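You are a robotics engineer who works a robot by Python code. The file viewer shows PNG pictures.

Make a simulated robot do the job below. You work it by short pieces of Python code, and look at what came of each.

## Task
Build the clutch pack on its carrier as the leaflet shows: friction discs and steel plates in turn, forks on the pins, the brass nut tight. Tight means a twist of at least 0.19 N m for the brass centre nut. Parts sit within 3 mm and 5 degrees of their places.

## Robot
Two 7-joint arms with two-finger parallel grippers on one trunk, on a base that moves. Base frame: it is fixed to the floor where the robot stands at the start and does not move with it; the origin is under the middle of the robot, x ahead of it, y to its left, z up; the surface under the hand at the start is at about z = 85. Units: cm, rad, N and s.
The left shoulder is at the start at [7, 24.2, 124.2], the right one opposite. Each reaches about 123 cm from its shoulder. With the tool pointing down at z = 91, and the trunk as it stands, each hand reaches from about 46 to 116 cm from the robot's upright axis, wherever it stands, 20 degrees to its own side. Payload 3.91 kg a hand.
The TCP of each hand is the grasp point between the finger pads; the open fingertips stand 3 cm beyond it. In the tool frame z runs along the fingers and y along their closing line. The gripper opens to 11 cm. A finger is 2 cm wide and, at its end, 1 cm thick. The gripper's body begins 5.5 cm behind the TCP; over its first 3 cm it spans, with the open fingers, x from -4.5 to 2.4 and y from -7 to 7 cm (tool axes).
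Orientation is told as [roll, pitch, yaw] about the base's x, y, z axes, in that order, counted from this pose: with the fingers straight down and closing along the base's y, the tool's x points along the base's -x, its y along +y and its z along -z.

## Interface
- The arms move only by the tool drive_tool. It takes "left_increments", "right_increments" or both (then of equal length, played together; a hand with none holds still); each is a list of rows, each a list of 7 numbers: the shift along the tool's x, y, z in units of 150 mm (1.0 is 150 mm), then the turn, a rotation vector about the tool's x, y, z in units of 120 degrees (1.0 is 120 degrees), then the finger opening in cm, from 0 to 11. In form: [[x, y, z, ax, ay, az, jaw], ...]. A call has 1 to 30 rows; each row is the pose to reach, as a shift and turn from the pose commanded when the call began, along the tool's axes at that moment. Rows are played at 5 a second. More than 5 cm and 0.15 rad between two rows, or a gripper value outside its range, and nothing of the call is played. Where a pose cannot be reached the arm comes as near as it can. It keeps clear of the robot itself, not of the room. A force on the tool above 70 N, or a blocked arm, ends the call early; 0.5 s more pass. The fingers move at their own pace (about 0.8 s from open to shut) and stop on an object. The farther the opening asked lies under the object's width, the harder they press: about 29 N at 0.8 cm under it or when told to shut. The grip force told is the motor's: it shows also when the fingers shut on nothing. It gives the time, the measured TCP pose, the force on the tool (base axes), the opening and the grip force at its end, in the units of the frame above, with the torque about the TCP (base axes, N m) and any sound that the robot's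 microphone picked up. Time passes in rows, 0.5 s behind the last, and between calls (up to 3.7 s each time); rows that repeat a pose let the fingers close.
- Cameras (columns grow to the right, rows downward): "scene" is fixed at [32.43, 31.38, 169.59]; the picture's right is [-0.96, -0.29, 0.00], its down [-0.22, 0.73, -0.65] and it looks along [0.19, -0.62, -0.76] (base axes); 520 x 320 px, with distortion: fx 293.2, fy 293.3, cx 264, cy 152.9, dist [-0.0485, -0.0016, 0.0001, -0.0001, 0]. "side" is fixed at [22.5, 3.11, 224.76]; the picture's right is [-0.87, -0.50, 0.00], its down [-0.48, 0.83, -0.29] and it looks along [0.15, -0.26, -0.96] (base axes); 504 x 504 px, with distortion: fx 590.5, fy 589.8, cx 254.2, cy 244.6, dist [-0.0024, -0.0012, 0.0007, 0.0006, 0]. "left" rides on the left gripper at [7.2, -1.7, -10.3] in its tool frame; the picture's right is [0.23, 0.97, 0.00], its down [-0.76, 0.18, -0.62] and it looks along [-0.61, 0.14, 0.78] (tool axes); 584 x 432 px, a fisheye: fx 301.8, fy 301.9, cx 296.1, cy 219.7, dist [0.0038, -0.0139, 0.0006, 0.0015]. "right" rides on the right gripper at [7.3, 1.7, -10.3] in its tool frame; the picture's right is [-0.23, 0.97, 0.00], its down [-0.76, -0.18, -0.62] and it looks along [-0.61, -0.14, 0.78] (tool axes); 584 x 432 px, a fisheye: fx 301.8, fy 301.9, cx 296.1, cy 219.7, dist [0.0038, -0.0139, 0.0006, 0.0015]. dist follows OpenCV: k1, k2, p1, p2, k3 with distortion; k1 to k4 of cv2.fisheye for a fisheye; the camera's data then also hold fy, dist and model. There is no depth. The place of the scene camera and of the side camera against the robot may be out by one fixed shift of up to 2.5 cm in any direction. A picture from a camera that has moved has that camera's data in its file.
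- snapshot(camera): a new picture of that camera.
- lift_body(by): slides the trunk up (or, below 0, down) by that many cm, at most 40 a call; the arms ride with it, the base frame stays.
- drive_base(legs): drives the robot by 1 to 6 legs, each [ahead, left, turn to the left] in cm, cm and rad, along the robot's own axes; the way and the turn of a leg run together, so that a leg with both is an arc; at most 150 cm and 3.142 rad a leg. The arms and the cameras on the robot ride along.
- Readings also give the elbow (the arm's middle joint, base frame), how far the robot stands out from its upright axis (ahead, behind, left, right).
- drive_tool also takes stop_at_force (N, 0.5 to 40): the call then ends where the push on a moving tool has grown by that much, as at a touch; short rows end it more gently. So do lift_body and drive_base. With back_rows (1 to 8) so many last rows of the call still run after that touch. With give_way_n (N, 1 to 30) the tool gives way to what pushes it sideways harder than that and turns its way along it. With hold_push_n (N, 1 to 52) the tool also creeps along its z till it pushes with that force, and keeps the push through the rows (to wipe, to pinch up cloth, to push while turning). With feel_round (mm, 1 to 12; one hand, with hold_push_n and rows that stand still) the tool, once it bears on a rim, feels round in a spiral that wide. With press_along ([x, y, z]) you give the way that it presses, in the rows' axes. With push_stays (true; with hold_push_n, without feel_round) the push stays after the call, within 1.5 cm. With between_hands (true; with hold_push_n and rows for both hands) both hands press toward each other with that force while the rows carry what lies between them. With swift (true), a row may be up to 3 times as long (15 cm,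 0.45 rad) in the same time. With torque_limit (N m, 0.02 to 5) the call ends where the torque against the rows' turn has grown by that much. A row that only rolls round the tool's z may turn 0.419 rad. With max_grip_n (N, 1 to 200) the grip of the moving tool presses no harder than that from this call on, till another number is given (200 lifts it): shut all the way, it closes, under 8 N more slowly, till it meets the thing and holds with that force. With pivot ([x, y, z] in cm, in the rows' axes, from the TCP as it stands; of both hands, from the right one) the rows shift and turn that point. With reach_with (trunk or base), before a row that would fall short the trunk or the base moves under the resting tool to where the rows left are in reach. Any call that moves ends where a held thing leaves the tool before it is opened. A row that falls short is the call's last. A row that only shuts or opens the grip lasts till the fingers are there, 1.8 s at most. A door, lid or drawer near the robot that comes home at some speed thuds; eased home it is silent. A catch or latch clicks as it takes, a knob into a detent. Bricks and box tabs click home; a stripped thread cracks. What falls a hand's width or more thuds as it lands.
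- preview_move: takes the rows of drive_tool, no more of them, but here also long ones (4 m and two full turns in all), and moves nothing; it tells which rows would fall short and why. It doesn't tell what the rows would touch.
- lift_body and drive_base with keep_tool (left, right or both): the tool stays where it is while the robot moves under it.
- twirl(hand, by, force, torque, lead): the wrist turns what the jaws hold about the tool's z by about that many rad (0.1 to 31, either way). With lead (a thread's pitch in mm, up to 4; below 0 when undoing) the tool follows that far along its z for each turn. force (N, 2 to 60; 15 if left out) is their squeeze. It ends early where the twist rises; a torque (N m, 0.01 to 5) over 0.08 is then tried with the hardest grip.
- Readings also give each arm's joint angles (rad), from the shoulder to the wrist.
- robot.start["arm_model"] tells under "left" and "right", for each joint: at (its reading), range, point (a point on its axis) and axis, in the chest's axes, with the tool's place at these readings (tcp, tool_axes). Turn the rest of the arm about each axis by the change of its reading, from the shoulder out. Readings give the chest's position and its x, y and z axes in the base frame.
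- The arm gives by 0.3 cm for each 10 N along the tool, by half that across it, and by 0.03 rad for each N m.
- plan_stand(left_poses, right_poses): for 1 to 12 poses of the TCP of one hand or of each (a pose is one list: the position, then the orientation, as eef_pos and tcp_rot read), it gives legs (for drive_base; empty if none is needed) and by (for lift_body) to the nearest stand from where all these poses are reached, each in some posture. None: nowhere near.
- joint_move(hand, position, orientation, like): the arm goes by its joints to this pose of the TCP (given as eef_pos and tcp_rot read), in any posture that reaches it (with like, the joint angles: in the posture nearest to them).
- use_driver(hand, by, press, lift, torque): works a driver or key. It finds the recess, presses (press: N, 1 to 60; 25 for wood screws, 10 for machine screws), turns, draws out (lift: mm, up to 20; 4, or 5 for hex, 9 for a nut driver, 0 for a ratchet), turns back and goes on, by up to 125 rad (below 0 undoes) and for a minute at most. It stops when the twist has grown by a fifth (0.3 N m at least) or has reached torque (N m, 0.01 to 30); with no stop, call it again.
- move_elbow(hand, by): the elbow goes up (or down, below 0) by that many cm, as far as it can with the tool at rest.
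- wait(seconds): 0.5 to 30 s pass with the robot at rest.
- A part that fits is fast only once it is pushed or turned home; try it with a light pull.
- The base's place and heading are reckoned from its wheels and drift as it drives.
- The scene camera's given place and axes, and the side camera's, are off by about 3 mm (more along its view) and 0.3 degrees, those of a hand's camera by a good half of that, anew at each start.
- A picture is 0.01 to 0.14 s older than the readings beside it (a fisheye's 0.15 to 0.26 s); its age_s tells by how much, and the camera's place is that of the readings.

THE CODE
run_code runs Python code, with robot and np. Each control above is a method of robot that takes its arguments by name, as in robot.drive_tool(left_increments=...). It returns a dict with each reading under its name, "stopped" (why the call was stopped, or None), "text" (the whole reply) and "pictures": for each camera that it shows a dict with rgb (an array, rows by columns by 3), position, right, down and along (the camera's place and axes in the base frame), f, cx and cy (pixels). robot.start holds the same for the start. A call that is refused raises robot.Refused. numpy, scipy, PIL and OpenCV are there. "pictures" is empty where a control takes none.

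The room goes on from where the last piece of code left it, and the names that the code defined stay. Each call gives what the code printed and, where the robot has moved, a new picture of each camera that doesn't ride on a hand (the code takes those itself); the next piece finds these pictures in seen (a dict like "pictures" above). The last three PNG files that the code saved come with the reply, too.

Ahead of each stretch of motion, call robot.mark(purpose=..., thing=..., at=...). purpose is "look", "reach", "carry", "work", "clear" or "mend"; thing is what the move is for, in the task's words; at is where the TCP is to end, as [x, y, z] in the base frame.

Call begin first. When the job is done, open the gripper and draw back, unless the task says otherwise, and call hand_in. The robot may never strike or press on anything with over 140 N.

Request:
begin()

```text
The code runs in /workdir/runs/start0.
time: 0.0
left_eef_pos: [70.32, -11.91, 119.98]
left_tcp_rot: [0.001, 0.0, -0.001]
left_contact_force: [0.6, -0.6, 1.0]
left_wrist_torque: [0.0, 0.0, -0.02]
left_width: 11.01
left_grip_force: 0.1
left_joint angles: [1.625, 0.29, -1.34, 1.731, -1.489, 1.801, -1.686]
left_elbow: [59.78, 35.95, 127.85]
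right_eef_pos: [48.62, -74.98, 99.84]
right_tcp_rot: [0.0, 0.003, 0.0]
right_contact_force: [0.3, -0.4, 0.5]
right_wrist_torque: [0.01, 0.04, -0.02]
right_width: 11.01
right_grip_force: 0.0
right_joint angles: [1.068, 0.033, 1.265, 1.943, -1.162, -2.021, -1.799]
right_elbow: [54.98, -30.06, 99.14]
trunk travel left (down, up): [-68.7, 25.3]
robot x, y, heading: [0.16, 0.04, 0.0]
stands out: [75.2, 27.0, 43.6, 82.0]
chest position: [1.22, -0.31, 124.14]
chest axes: [[0.9999, 0.0, -0.0103], [0.0, 1.0, 0.0024], [0.0103, -0.0024, 0.9999]]
at 0 s; pictures: scene, side
```

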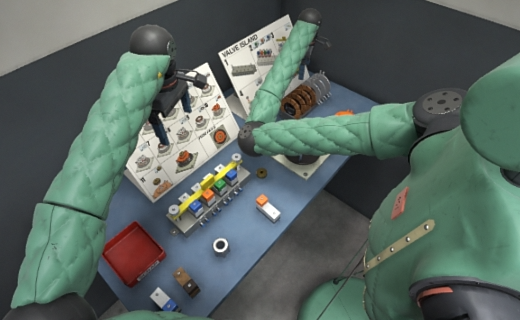

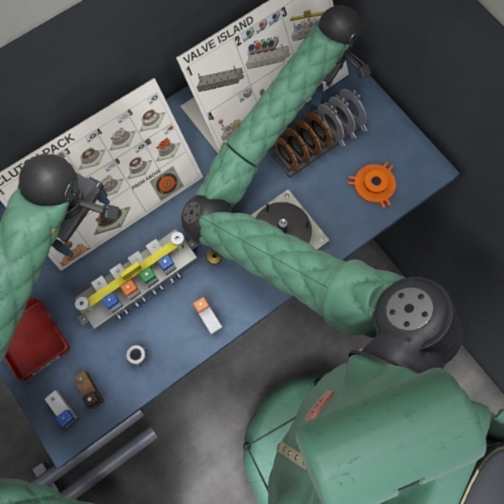

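```python
from PIL import Image
import cv2, json
print(robot.start.keys())
print(robot.start['text'])
print(robot.start['arm_model'])
P={}
for c in ['left','right','side','scene']:
    r=robot.snapshot(camera=c)
    P[c]=r['pictures'][c]
    print(c,{k:v for k,v in P[c].items() if k!='rgb'})
def save(img,name,s=2,box=None):
    if box is not None:
        img=img[box[1]:box[3],box[0]:box[2]]
    im=cv2.resize(np.ascontiguousarray(img),None,fx=s,fy=s,interpolation=cv2.INTER_CUBIC)
    Image.fromarray(im).save(name)
save(P['left']['rgb'],'l.png')
save(P['right']['rgb'],'r.png')
save(P['side']['rgb'],'s.png',2.5)
```

```text
dict_keys(['stopped', 'text', 'time', 'left_eef_pos', 'left_tcp_rot', 'left_contact_force', 'left_wrist_torque', 'left_width', 'left_grip_force', 'left_joint angles', 'left_elbow', 'right_eef_pos', 'right_tcp_rot', 'right_contact_force', 'right_wrist_torque', 'right_width', 'right_grip_force', 'right_joint angles', 'right_elbow', 'trunk travel left (down, up)', 'robot x, y, heading', 'stands out', 'chest position', 'chest axes', 'pictures', 'arm_model'])
time: 0.0
left_eef_pos: [70.32, -11.91, 119.98]
left_tcp_rot: [0.001, 0.0, -0.001]
left_contact_force: [0.6, -0.6, 1.0]
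left_wrist_torque: [0.0, 0.0, -0.02]
left_width: 11.01
left_grip_force: 0.1
left_joint angles: [1.625, 0.29, -1.34, 1.731, -1.489, 1.801, -1.686]
left_elbow: [59.78, 35.95, 127.85]
right_eef_pos: [48.62, -74.98, 99.84]
right_tcp_rot: [0.0, 0.003, 0.0]
right_contact_force: [0.3, -0.4, 0.5]
right_wrist_torque: [0.01, 0.04, -0.02]
right_width: 11.01
right_grip_force: 0.0
right_joint angles: [1.068, 0.033, 1.265, 1.943, -1.162, -2.021, -1.799]
right_elbow: [54.98, -30.06, 99.14]
trunk travel left (down, up): [-68.7, 25.3]
robot x, y, heading: [0.16, 0.04, 0.0]
stands out: [75.2, 27.0, 43.6, 82.0]
chest position: [1.22, -0.31, 124.14]
chest axes: [[0.9999, 0.0, -0.0103], [0.0, 1.0, 0.0024], [0.0103, -0.0024, 0.9999]]
{'left': {'at': [1.62455, 0.28938, -1.34094, 1.73084, -1.48824, 1.80188, -1.68546], 'range': [[-1.15192, 2.96706], [-0.40143, 2.56563], [-2.56563, 2.56563], [0.03491, 2.51327], [-2.86234, 2.86234], [-2.00713, 2.00713], [-3.00197, 3.00197]], 'point': [[5.72, 15.89, 0.1], [5.72, 24.55, 0.08], [21.24, 29.18, 1.06], [58.42, 36.52, 4.28], [63.79, 21.58, 8.39], [67.41, -11.21, 16.36], [67.52, -11.23, 10.86]], 'axis': [[0.0, -1.0, 0.0024], [-0.064, 0.0024, 0.9979], [-0.9565, -0.2855, -0.0607], [0.1272, -0.2207, -0.967], [-0.1068, 0.9662, -0.2346], [0.9932, 0.1145, 0.0192], [-0.0197, 0.0035, 0.9998]], 'slides': [False, False, False, False, False, False, False], 'tcp': [67.79, -11.28, -2.64], 'tool_axes': [[-0.9998, -0.0001, -0.0197], [-0.0001, 1.0, -0.0035], [0.0197, -0.0035, -0.9998]]}, 'right': {'at': [1.06727, 0.03316, 1.26571, 1.9422, -1.16309, -2.02022, -1.79996], 'range': [[-1.15192, 2.96706], [-0.40143, 2.56563], [-2.56563, 2.56563], [0.03491, 2.51327], [-2.86234, 2.86234], [-2.00713, 2.00713], [-3.00197, 3.00197]], 'point': [[5.72, -15.29, 0.17], [5.72, -23.95, 0.19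], [20.0, -24.51, -7.48], [53.75, -29.34, -24.35], [53.55, -44.73, -18.67], [46.32, -74.44, -3.92], [46.43, -74.46, -9.42]], 'axis': [[0.0, -1.0, 0.0024], [-0.4735, -0.0021, -0.8808], [0.8803, -0.0343, -0.4731], [-0.4604, -0.3022, -0.8347], [-0.213, -0.8752, 0.4343], [-0.9737, 0.227, -0.0202], [0.0197, -0.0045, -0.9998]], 'slides': [False, False, False, False, False, False, False], 'tcp': [46.69, -74.52, -22.92], 'tool_axes': [[-0.9998, -0.0001, -0.0197], [-0.0001, 1.0, -0.0045], [0.0197, -0.0045, -0.9998]]}}
left {'position': array([ 63.02, -13.57, 130.45]), 'right': array([-2.262e-01,  9.741e-01,  6.000e-04]), 'down': array([0.7626, 0.1767, 0.6223]), 'along': array([ 0.606 ,  0.1413, -0.7828]), 'f': 301.8, 'cx': 296.1, 'cy': 219.7, 'fy': 301.9, 'dist': array([ 0.0038, -0.0139,  0.0006,  0.0015]), 'model': 'fisheye', 'age_s': 0.171}
right {'position': array([ 41.53, -73.18, 110.24]), 'right': array([ 2.260e-01,  9.741e-01, -4.000e-04]), 'down': array([ 0.7629, -0.1768,  0.6219]), 'along': array([ 0.6057, -0.1409, -0.7832]), 'f': 301.8, 'cx': 296.1, 'cy': 219.7, 'fy': 301.9, 'dist': array([ 0.0038, -0.0139,  0.0006,  0.0015]), 'model': 'fisheye', 'age_s': 0.221}
side {'position': array([ 22.5 ,   3.11, 224.76]), 'right': array([-0.8661, -0.4998,  0.    ]), 'down': array([-0.4777,  0.8277, -0.2945]), 'along': array([ 0.1472, -0.2551, -0.9557]), 'f': 590.5, 'cx': 254.2, 'cy': 244.6, 'fy': 589.8, 'dist': array([-0.0024, -0.0012,  0.0007,  0.0006,  0.    ]), 'model': 'radial', 'age_s': 0.054}
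scene {'position': array([ 32.43,  31.38, 169.59]), 'right': array([-0.9562, -0.2926,  0.    ]), 'down': array([-0.2228,  0.728 , -0.6483]), 'along': array([ 0.1897, -0.6199, -0.7614]), 'f': 293.2, 'cx': 264.0, 'cy': 152.9, 'fy': 293.3, 'dist': array([-0.0485, -0.0016,  0.0001, -0.0001,  0.    ]), 'model': 'radial', 'age_s': 0.048}
at 0 s; pictures: l.png, r.png, s.png
```

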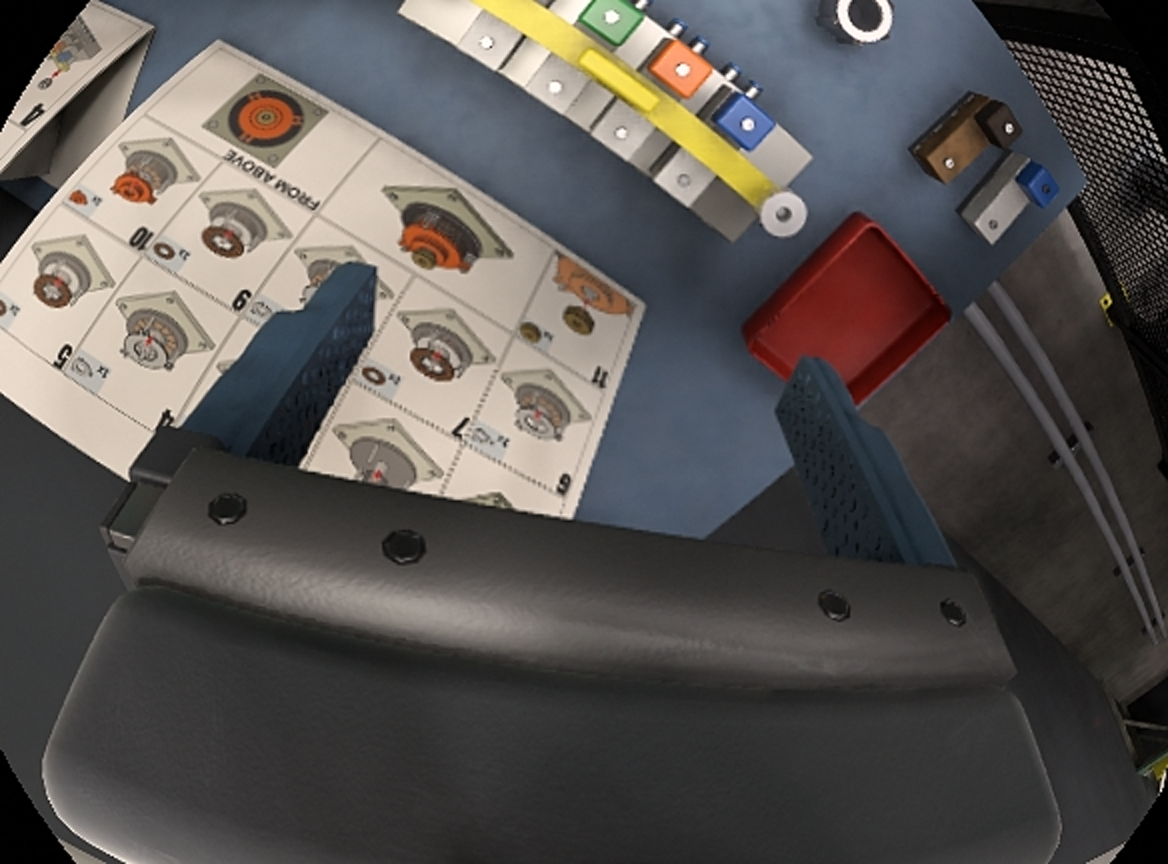

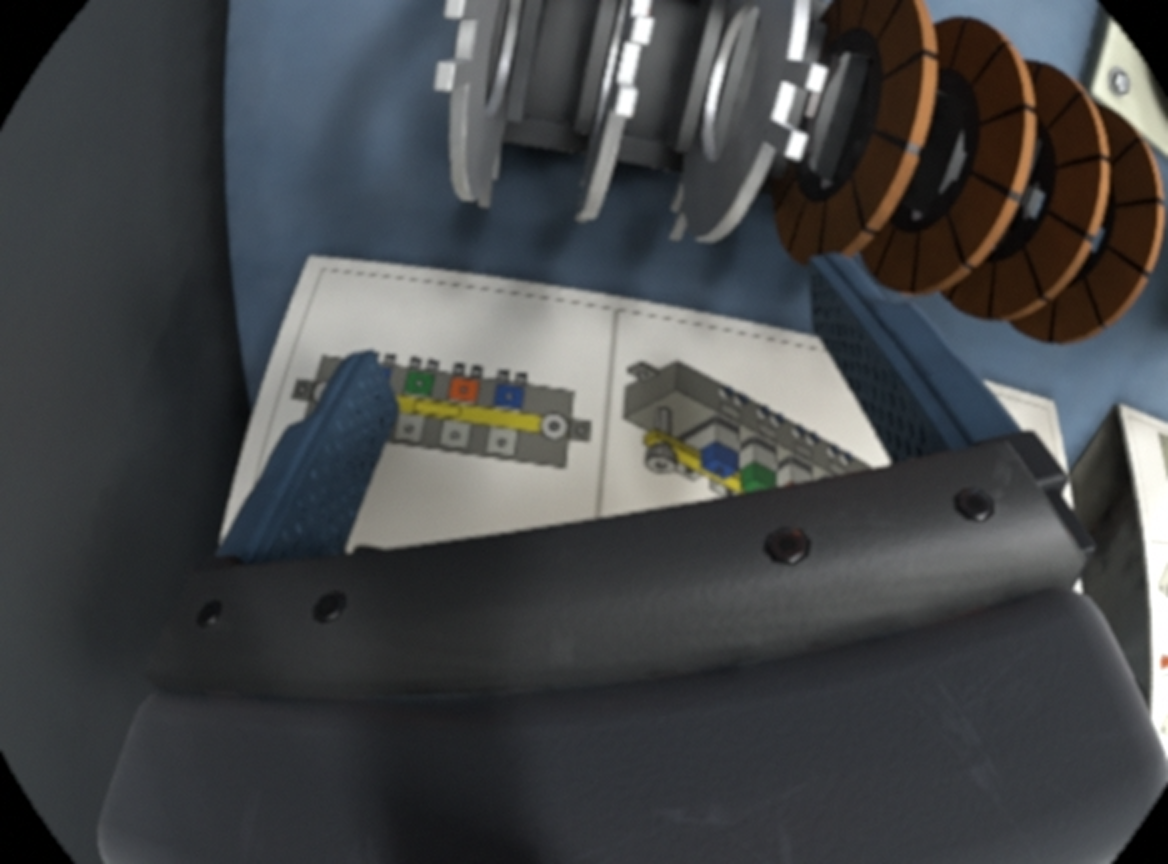

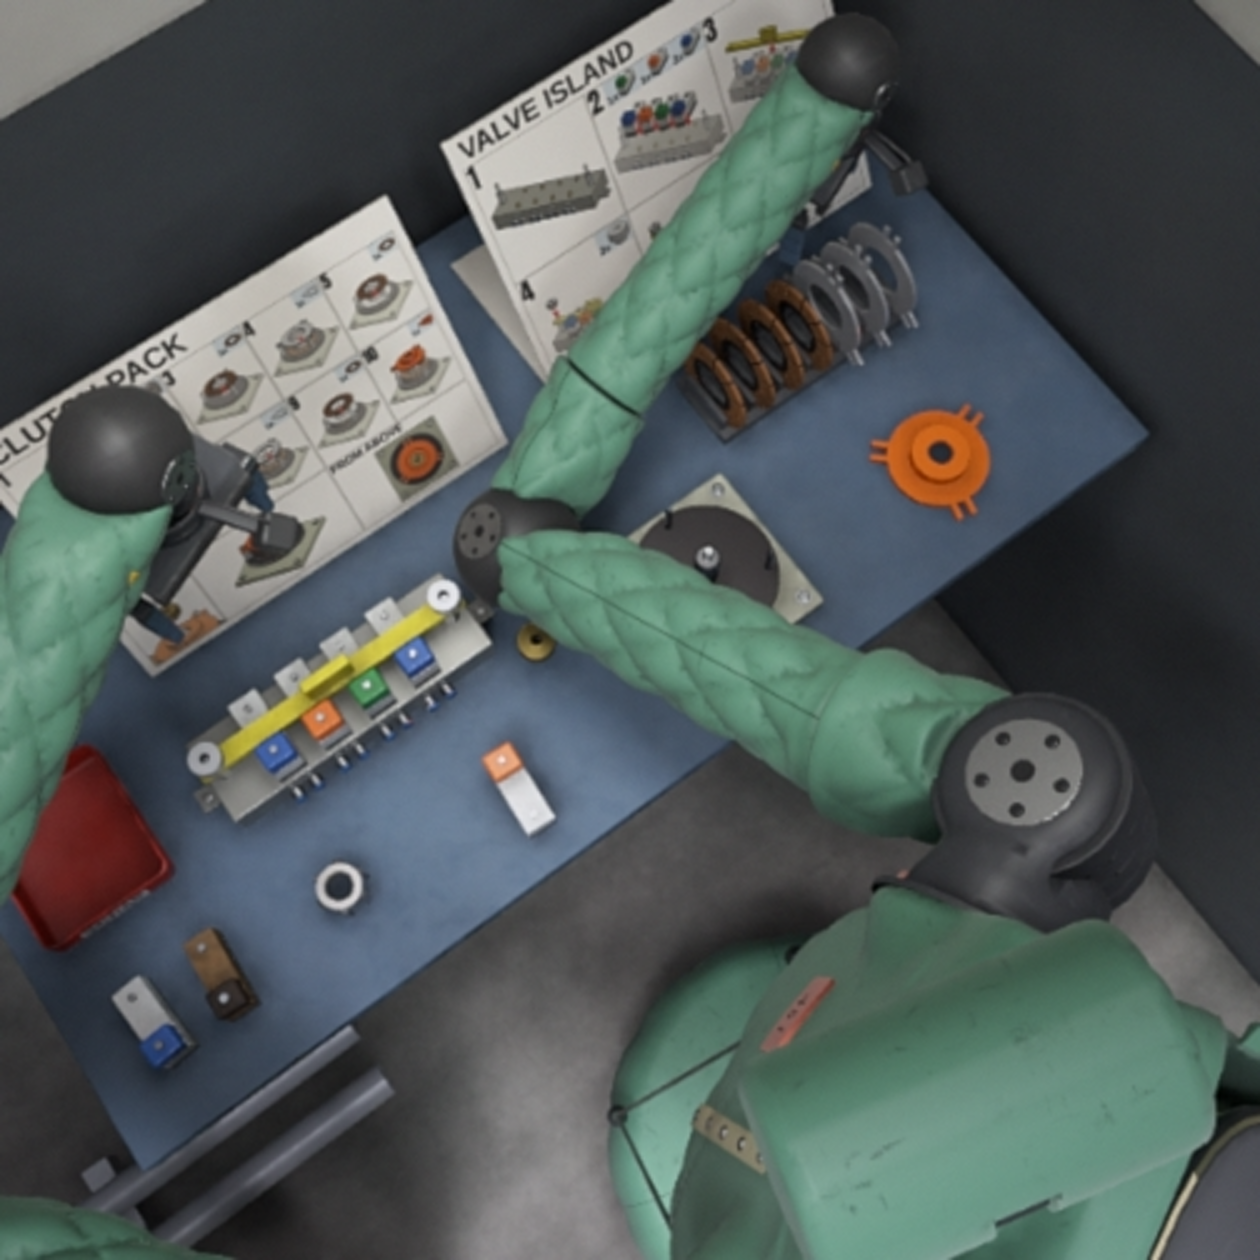

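```python
from scipy.spatial.transform import Rotation as Rot
from scipy.optimize import least_squares
np.set_printoptions(precision=3,suppress=True)
def snap(c,n=1):
    acc=None
    for i in range(n):
        p=robot.snapshot(camera=c)['pictures'][c]
        acc=p['rgb'].astype(float) if acc is None else acc+p['rgb']
    p=dict(p); p['rgb']=np.clip(acc/n+0.5,0,255).astype(np.uint8)
    return p
def camR(p): return np.array([p['right'],p['down'],p['along']],float)
def proj(p,X):
    X=np.asarray(X,float); sh=X.shape[:-1]
    Xc=(X.reshape(-1,3)-p['position'])@camR(p).T
    d=p['dist']
    if p['model']=='fisheye':
        r=np.hypot(Xc[:,0],Xc[:,1])+1e-12
        th=np.arctan2(r,Xc[:,2])
        td=th*(1+d[0]*th**2+d[1]*th**4+d[2]*th**6+d[3]*th**8)
        x=Xc[:,0]/r*td; y=Xc[:,1]/r*td
    else:
        a=Xc[:,0]/Xc[:,2]; b=Xc[:,1]/Xc[:,2]; r2=a*a+b*b
        k=1+d[0]*r2+d[1]*r2**2+d[4]*r2**3
        x=a*k+2*d[2]*a*b+d[3]*(r2+2*a*a); y=b*k+d[2]*(r2+2*b*b)+2*d[3]*a*b
    return np.stack([p['f']*x+p['cx'],p['fy']*y+p['cy']],-1).reshape(sh+(2,))
def ray(p,uv):
    uv=np.asarray(uv,float)
    x=(uv[...,0]-p['cx'])/p['f']; y=(uv[...,1]-p['cy'])/p['fy']; d=p['dist']
    if p['model']=='fisheye':
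        td=np.hypot(x,y)+1e-12; th=td.copy() if hasattr(td,'copy') else td
        for i in range(20): th=td/(1+d[0]*th**2+d[1]*th**4+d[2]*th**6+d[3]*th**8)
        v=np.stack([x/td*np.sin(th),y/td*np.sin(th),np.cos(th)],-1)
    else:
        a,b=x,y
        for i in range(20):
            r2=a*a+b*b;k=1+d[0]*r2+d[1]*r2**2+d[4]*r2**3
            a,b=(x-2*d[2]*a*b-d[3]*(r2+2*a*a))/k,(y-d[2]*(r2+2*b*b)-2*d[3]*a*b)/k
        v=np.stack([a,b,np.ones_like(a)],-1); v=v/np.linalg.norm(v,axis=-1,keepdims=True)
    return v@camR(p)
def onz(p,uv,z):
    v=ray(p,uv); t=(z-p['position'][2])/v[...,2]
    return p['position']+v*np.asarray(t)[...,None]
def tri(obs):
    A=np.zeros((3,3));b=np.zeros(3)
    for p,uv in obs:
        v=ray(p,uv); v=v/np.linalg.norm(v);M=np.eye(3)-np.outer(v,v);A+=M;b+=M@p['position']
    X=np.linalg.solve(A,b)
    return X,[np.round(proj(p,X)-uv,1) for p,uv in obs]
def virt(p,uv,fov,size=1100,roll=0):
    z=ray(p,uv); z/=np.linalg.norm(z); x=np.cross(p['down'],z); x/=np.linalg.norm(x); y=np.cross(z,x)
    c,s=np.cos(np.radians(roll)),np.sin(np.radians(roll)); x,y=c*x+s*y,-s*x+c*y
    g=np.linspace(-1,1,size)*np.tan(np.radians(fov/2)); a,b=np.meshgrid(g,g)
    m=proj(p,p['position']+z+a[...,None]*x+b[...,None]*y).astype(np.float32)
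    return cv2.remap(p['rgb'],m[...,0],m[...,1],cv2.INTER_CUBIC)
P0={c:snap(c,4) for c in ['left','right','side','scene']}
save(virt(P0['left'],(160,140),75,1300,roll=205),'l.png',1)
save(P0['scene']['rgb'],'sc.png',7,(110,50,280,215))
save(P0['side']['rgb'],'s.png',6,(0,70,215,280))
```

```text
at 0 s; pictures: l.png, sc.png, s.png
```

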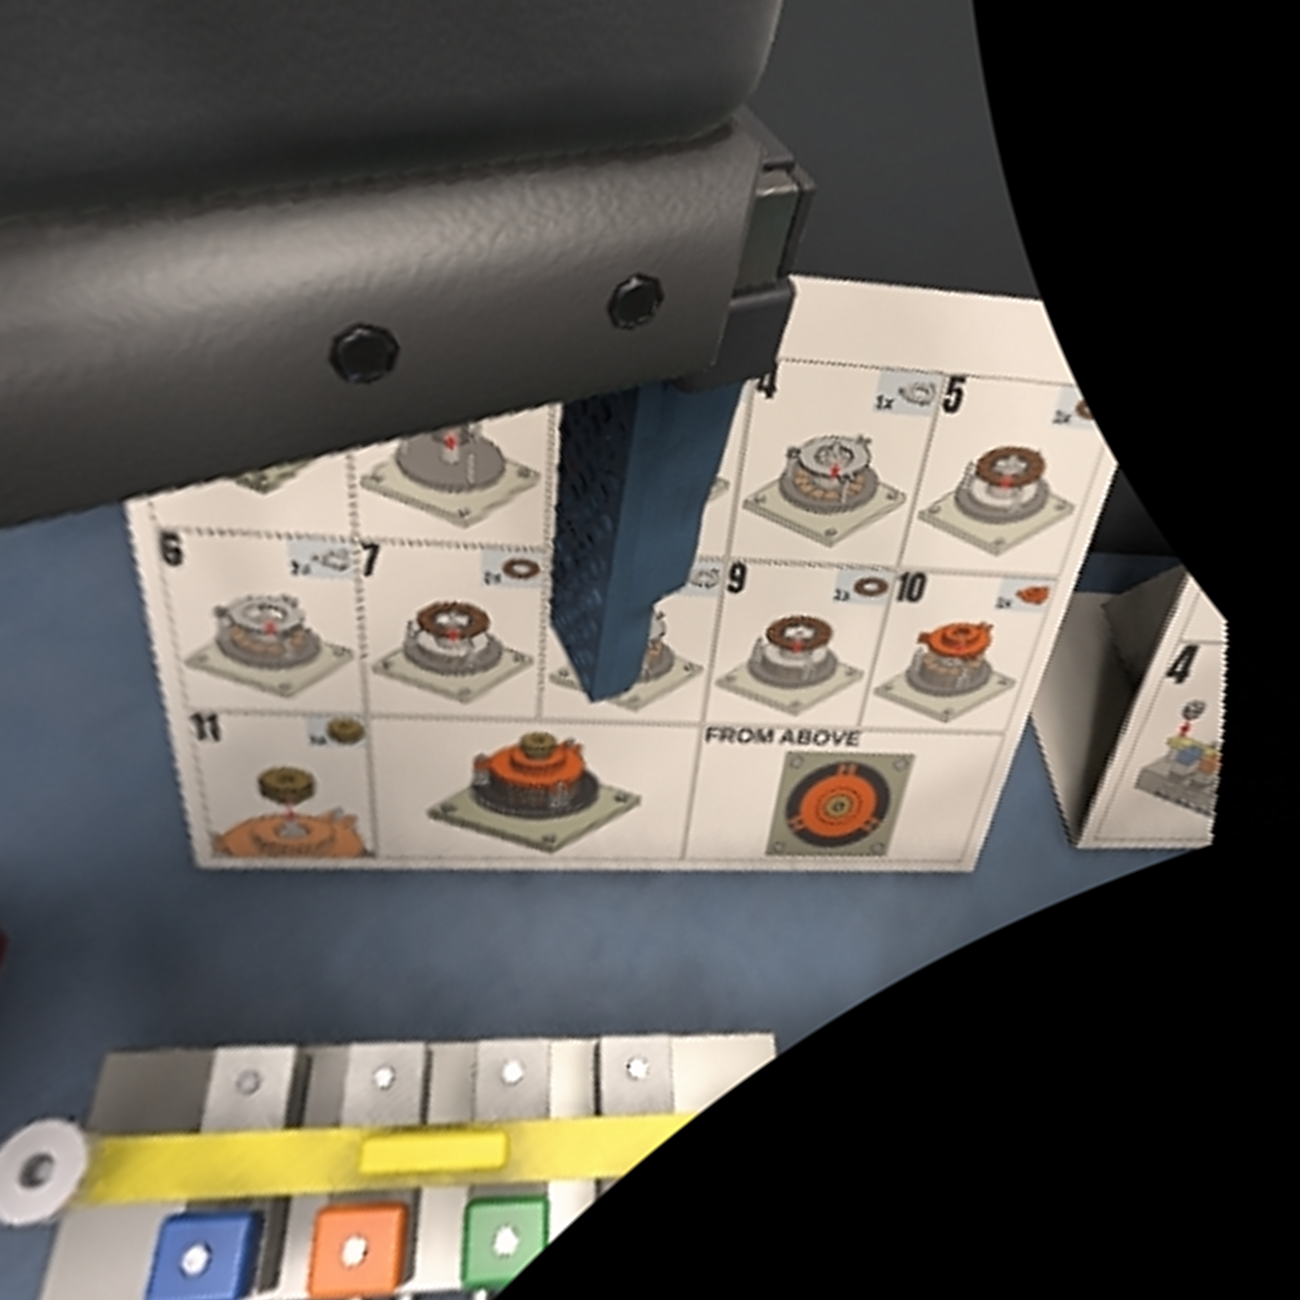

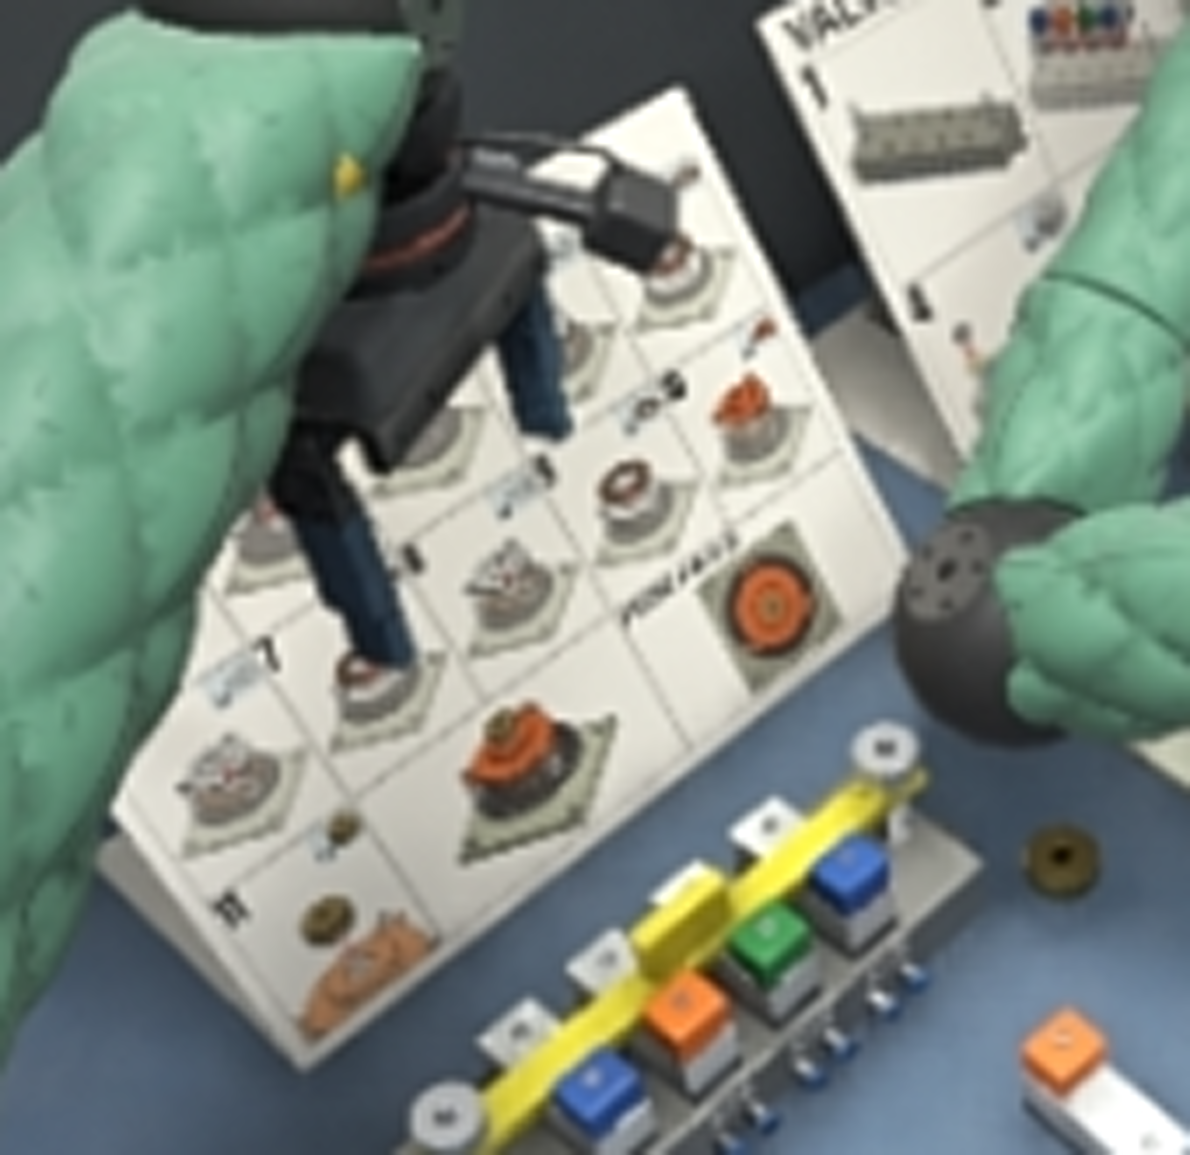

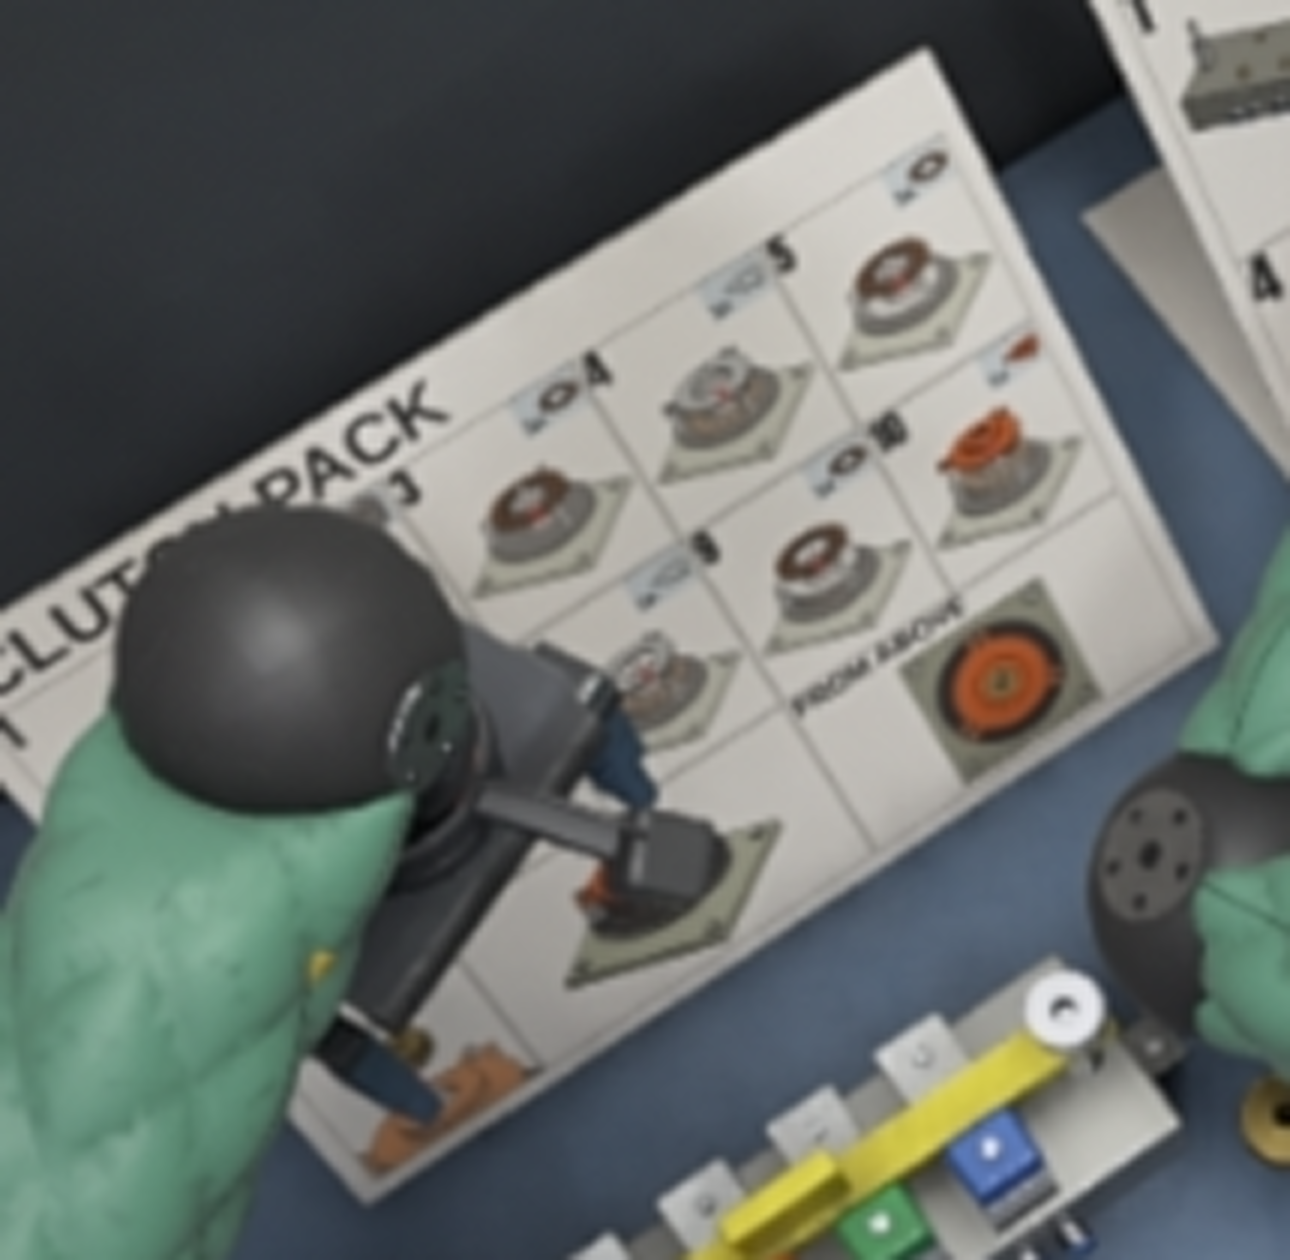

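```python
def ortho(p,z,x0,x1,y0,y1,s=10,grid=5):
    # picture: up = +x, left = +y
    xs=np.arange(x1,x0,-1/s); ys=np.arange(y1,y0,-1/s)
    Y,X=np.meshgrid(ys,xs)
    m=proj(p,np.stack([X,Y,np.full_like(X,z)],-1)).astype(np.float32)
    im=cv2.remap(p['rgb'],m[...,0],m[...,1],cv2.INTER_CUBIC)
    if grid:
        ov=im.copy()
        for x in np.arange(np.ceil(x0/grid)*grid,x1,grid):
            r=int(round((x1-x)*s)); cv2.line(ov,(0,r),(im.shape[1],r),(255,255,0),1)
        for y in np.arange(np.ceil(y0/grid)*grid,y1,grid):
            c=int(round((y1-y)*s)); cv2.line(ov,(c,0),(c,im.shape[0]),(255,255,0),1)
        im=cv2.addWeighted(ov,0.3,im,0.7,0)
        for x in np.arange(np.ceil(x0/grid)*grid,x1,grid):
            cv2.putText(im,'%g'%x,(2,int(round((x1-x)*s))-2),0,0.45,(255,255,0),1)
        for y in np.arange(np.ceil(y0/grid)*grid,y1,grid):
            cv2.putText(im,'%g'%y,(int(round((y1-y)*s))+2,12),0,0.45,(255,255,0),1)
    return im
S=P0['side'];C=P0['scene'];L=P0['left'];R=P0['right']
save(ortho(S,85,5,90,-90,40,10),'o.png',1)
save(S['rgb'],'s.png',7,(240,70,420,260))
save(C['rgb'],'sc.png',10,(250,60,370,185))
print('hub',tri([(S,(135.4,354.3)),(C,(221,244.5)),(L,(432,8))]))
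print('nutA',tri([(S,(81.5,303)),(C,(173.3,209)),(L,(391.5,107))]))
print('nutA',tri([(S,(81.5,303)),(C,(173.3,209))]))
print('brass',tri([(S,(213.8,255.5)),(C,(261.3,172))]))
print('leaf corner',tri([(S,(61.3,270.5)),(C,(152.8,202.8)),(L,(323,151))]),tri([(S,(61.3,270.5)),(C,(152.8,202.8))]))
print('leaf top',tri([(S,(154,77.2)),(C,(206.8,61.7))]))
print('leaf2 top',tri([(S,(176,57)),(C,(217.3,52.3))]))
```

```text
hub (array([54.583,  2.947, 88.825]), [array([-2.6, -2.1]), array([-2. ,  1.9]), array([-1.5, -8.4])])
nutA (array([69.313, -0.491, 96.397]), [array([-2.5, -2.1]), array([-0.9,  0.5]), array([ 0.8, -7.3])])
nutA (array([68.4  , -0.303, 97.434]), [array([-0.9, -0.3]), array([0.8, 0.1])])
brass (array([ 50.732, -26.013,  88.614]), [array([-0.8, -0.5]), array([0.6, 0.2])])
leaf corner (array([81.325, -4.796, 87.198]), [array([-2.2, -1.5]), array([-0.2, -0.1]), array([ 1.1, -4.2])]) (array([80.695, -4.634, 87.691]), [array([-1.1, -0.2]), array([0.8, 0.1])])
leaf top (array([ 77.774, -48.899, 112.857]), [array([-0.3, -0.1]), array([0.2, 0.1])])
leaf2 top (array([ 76.504, -55.591, 112.87 ]), [array([-1. , -0.4]), array([0.6, 0.2])])
at 0 s; pictures: o.png, s.png, sc.png
```

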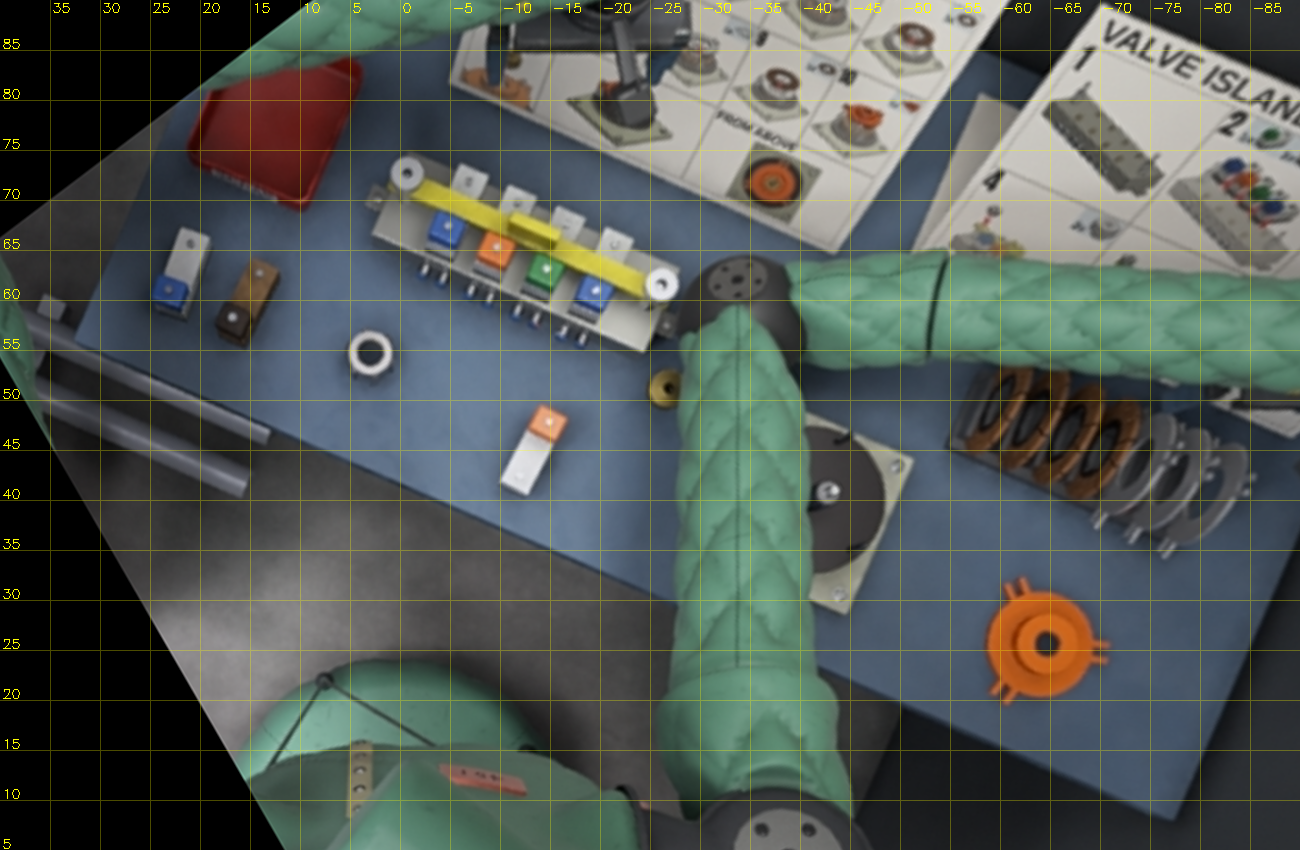

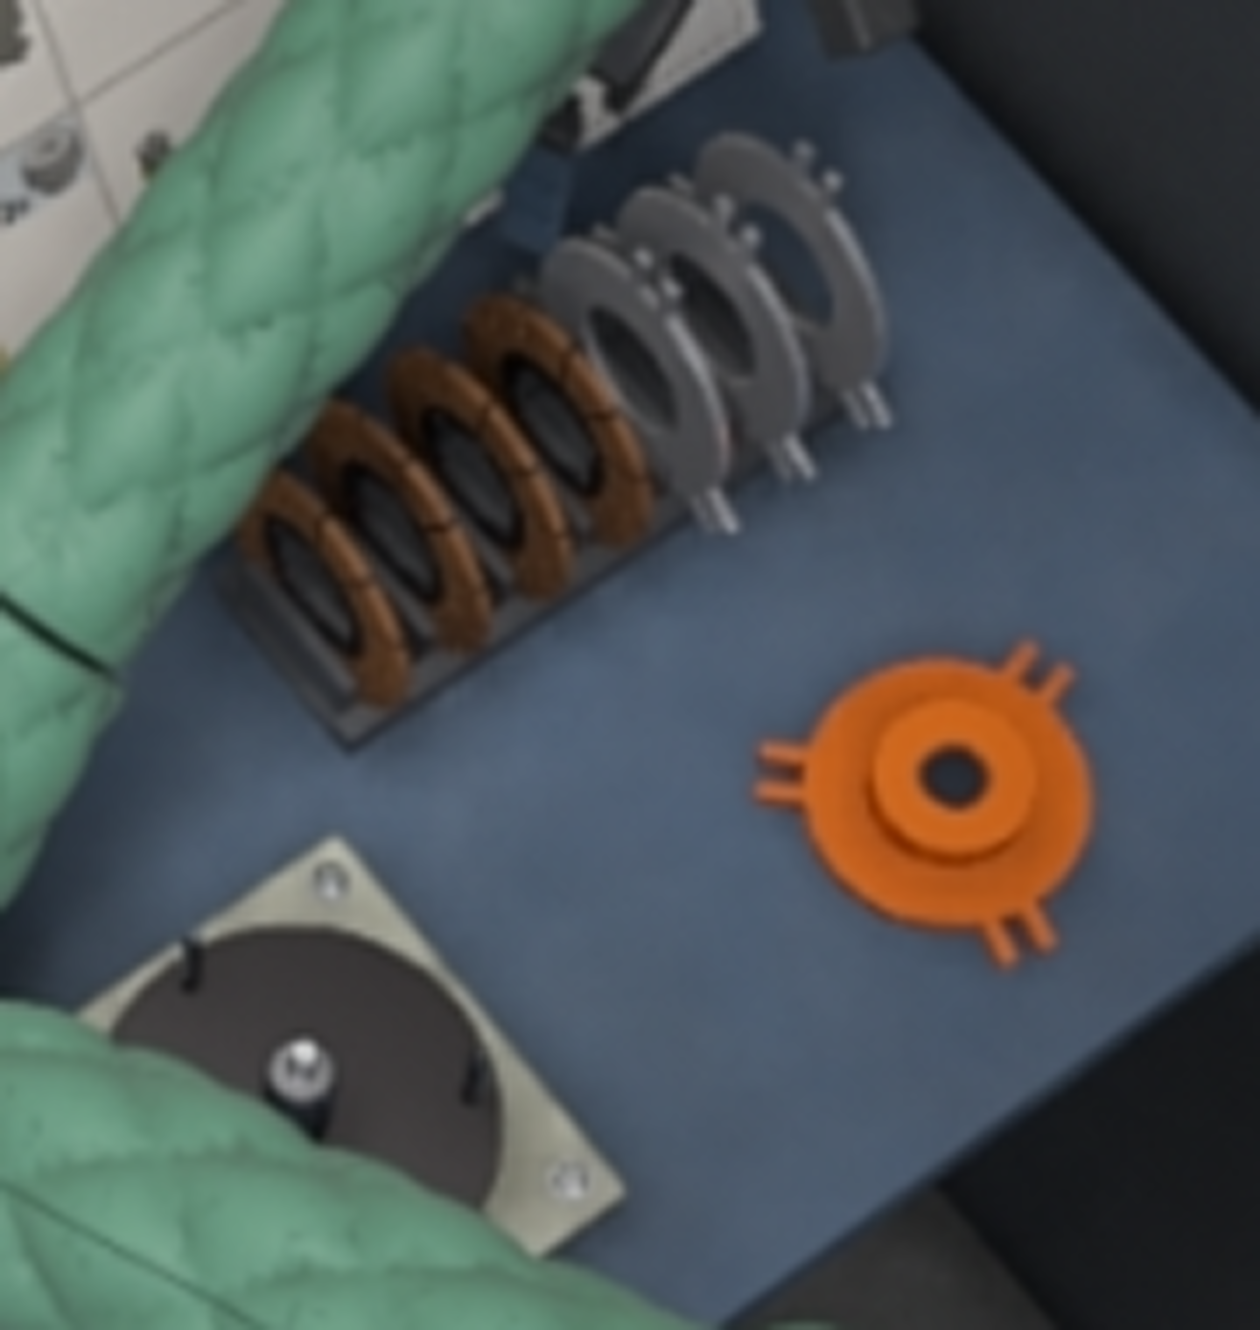

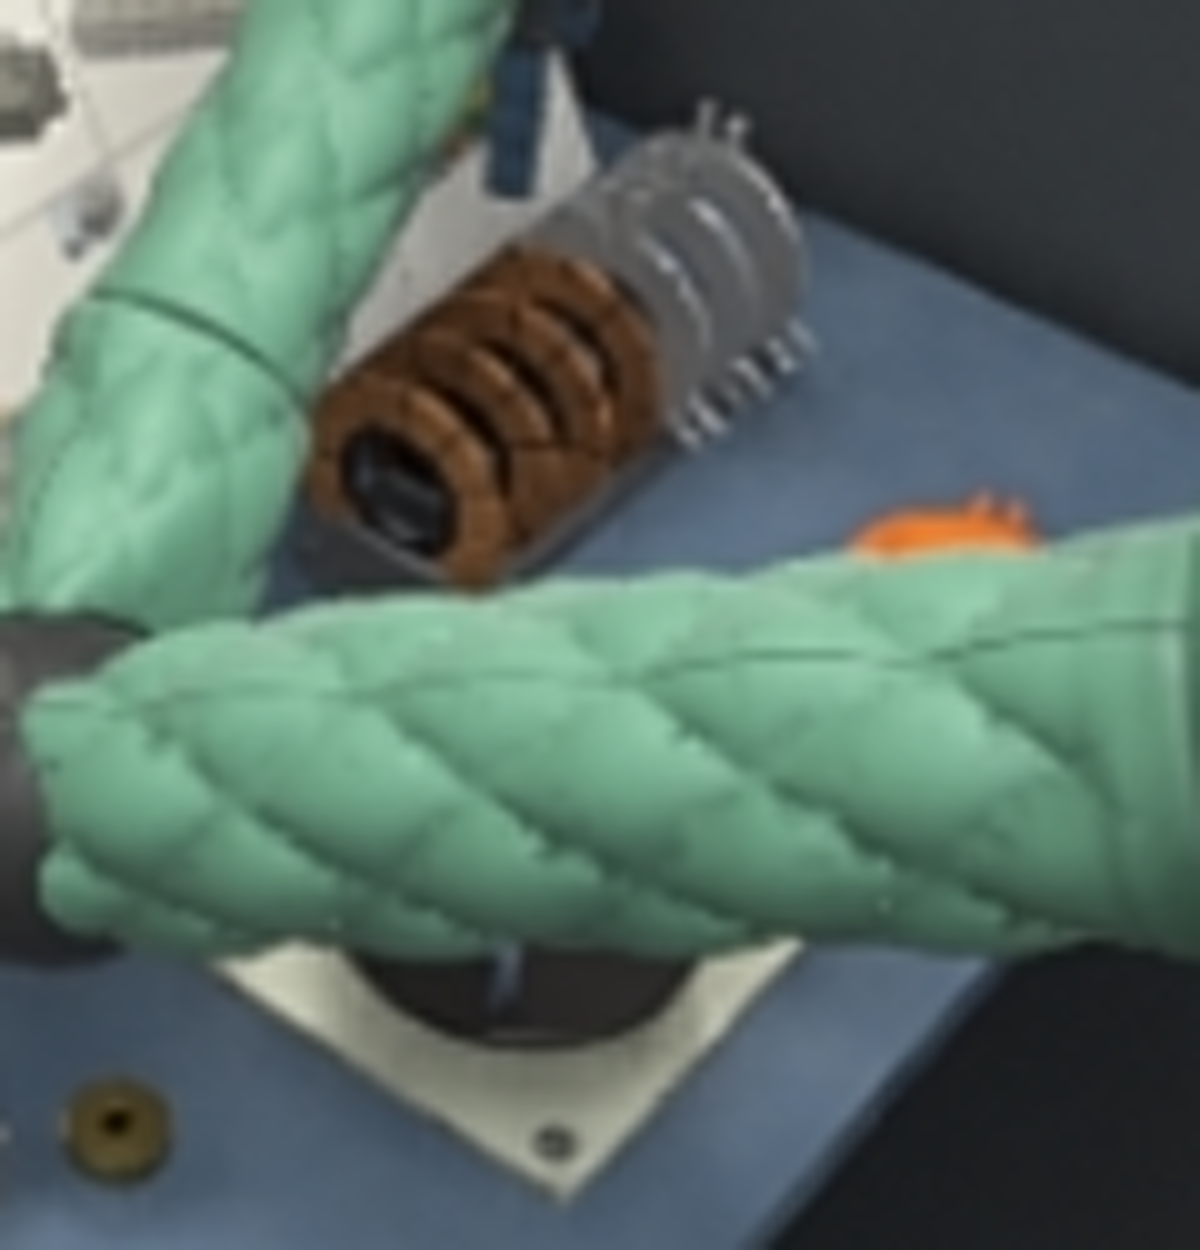

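```python
def gam(im,g=0.55): return (255*(im/255.)**g).astype(np.uint8)
P0={c:snap(c,8) for c in ['left','right','side','scene']}
S=P0['side'];C=P0['scene'];L=P0['left'];R=P0['right']
def up(im,box,s): return cv2.resize(np.ascontiguousarray(im[box[1]:box[3],box[0]:box[2]]),None,fx=s,fy=s,interpolation=cv2.INTER_CUBIC)
a=up(L['rgb'],(400,0,460,60),8);b=up(S['rgb'],(120,340,150,370),16);c=up(C['rgb'],(206,232,236,262),16)
d=up(gam(C['rgb']),(275,90,305,120),16);e=up(gam(S['rgb']),(270,120,318,168),10);f=up(gam(S['rgb']),(268,210,298,240),16)
save(np.vstack([np.hstack([a,b,c]),np.hstack([d,e,f])]),'a.png',1)
save(gam(R['rgb'],0.45),'r.png',6,(350,0,584,190))
save(gam(R['rgb'],0.8),'r2.png',6,(205,0,430,140))
```

```text
at 0 s; pictures: a.png, r.png, r2.png
```

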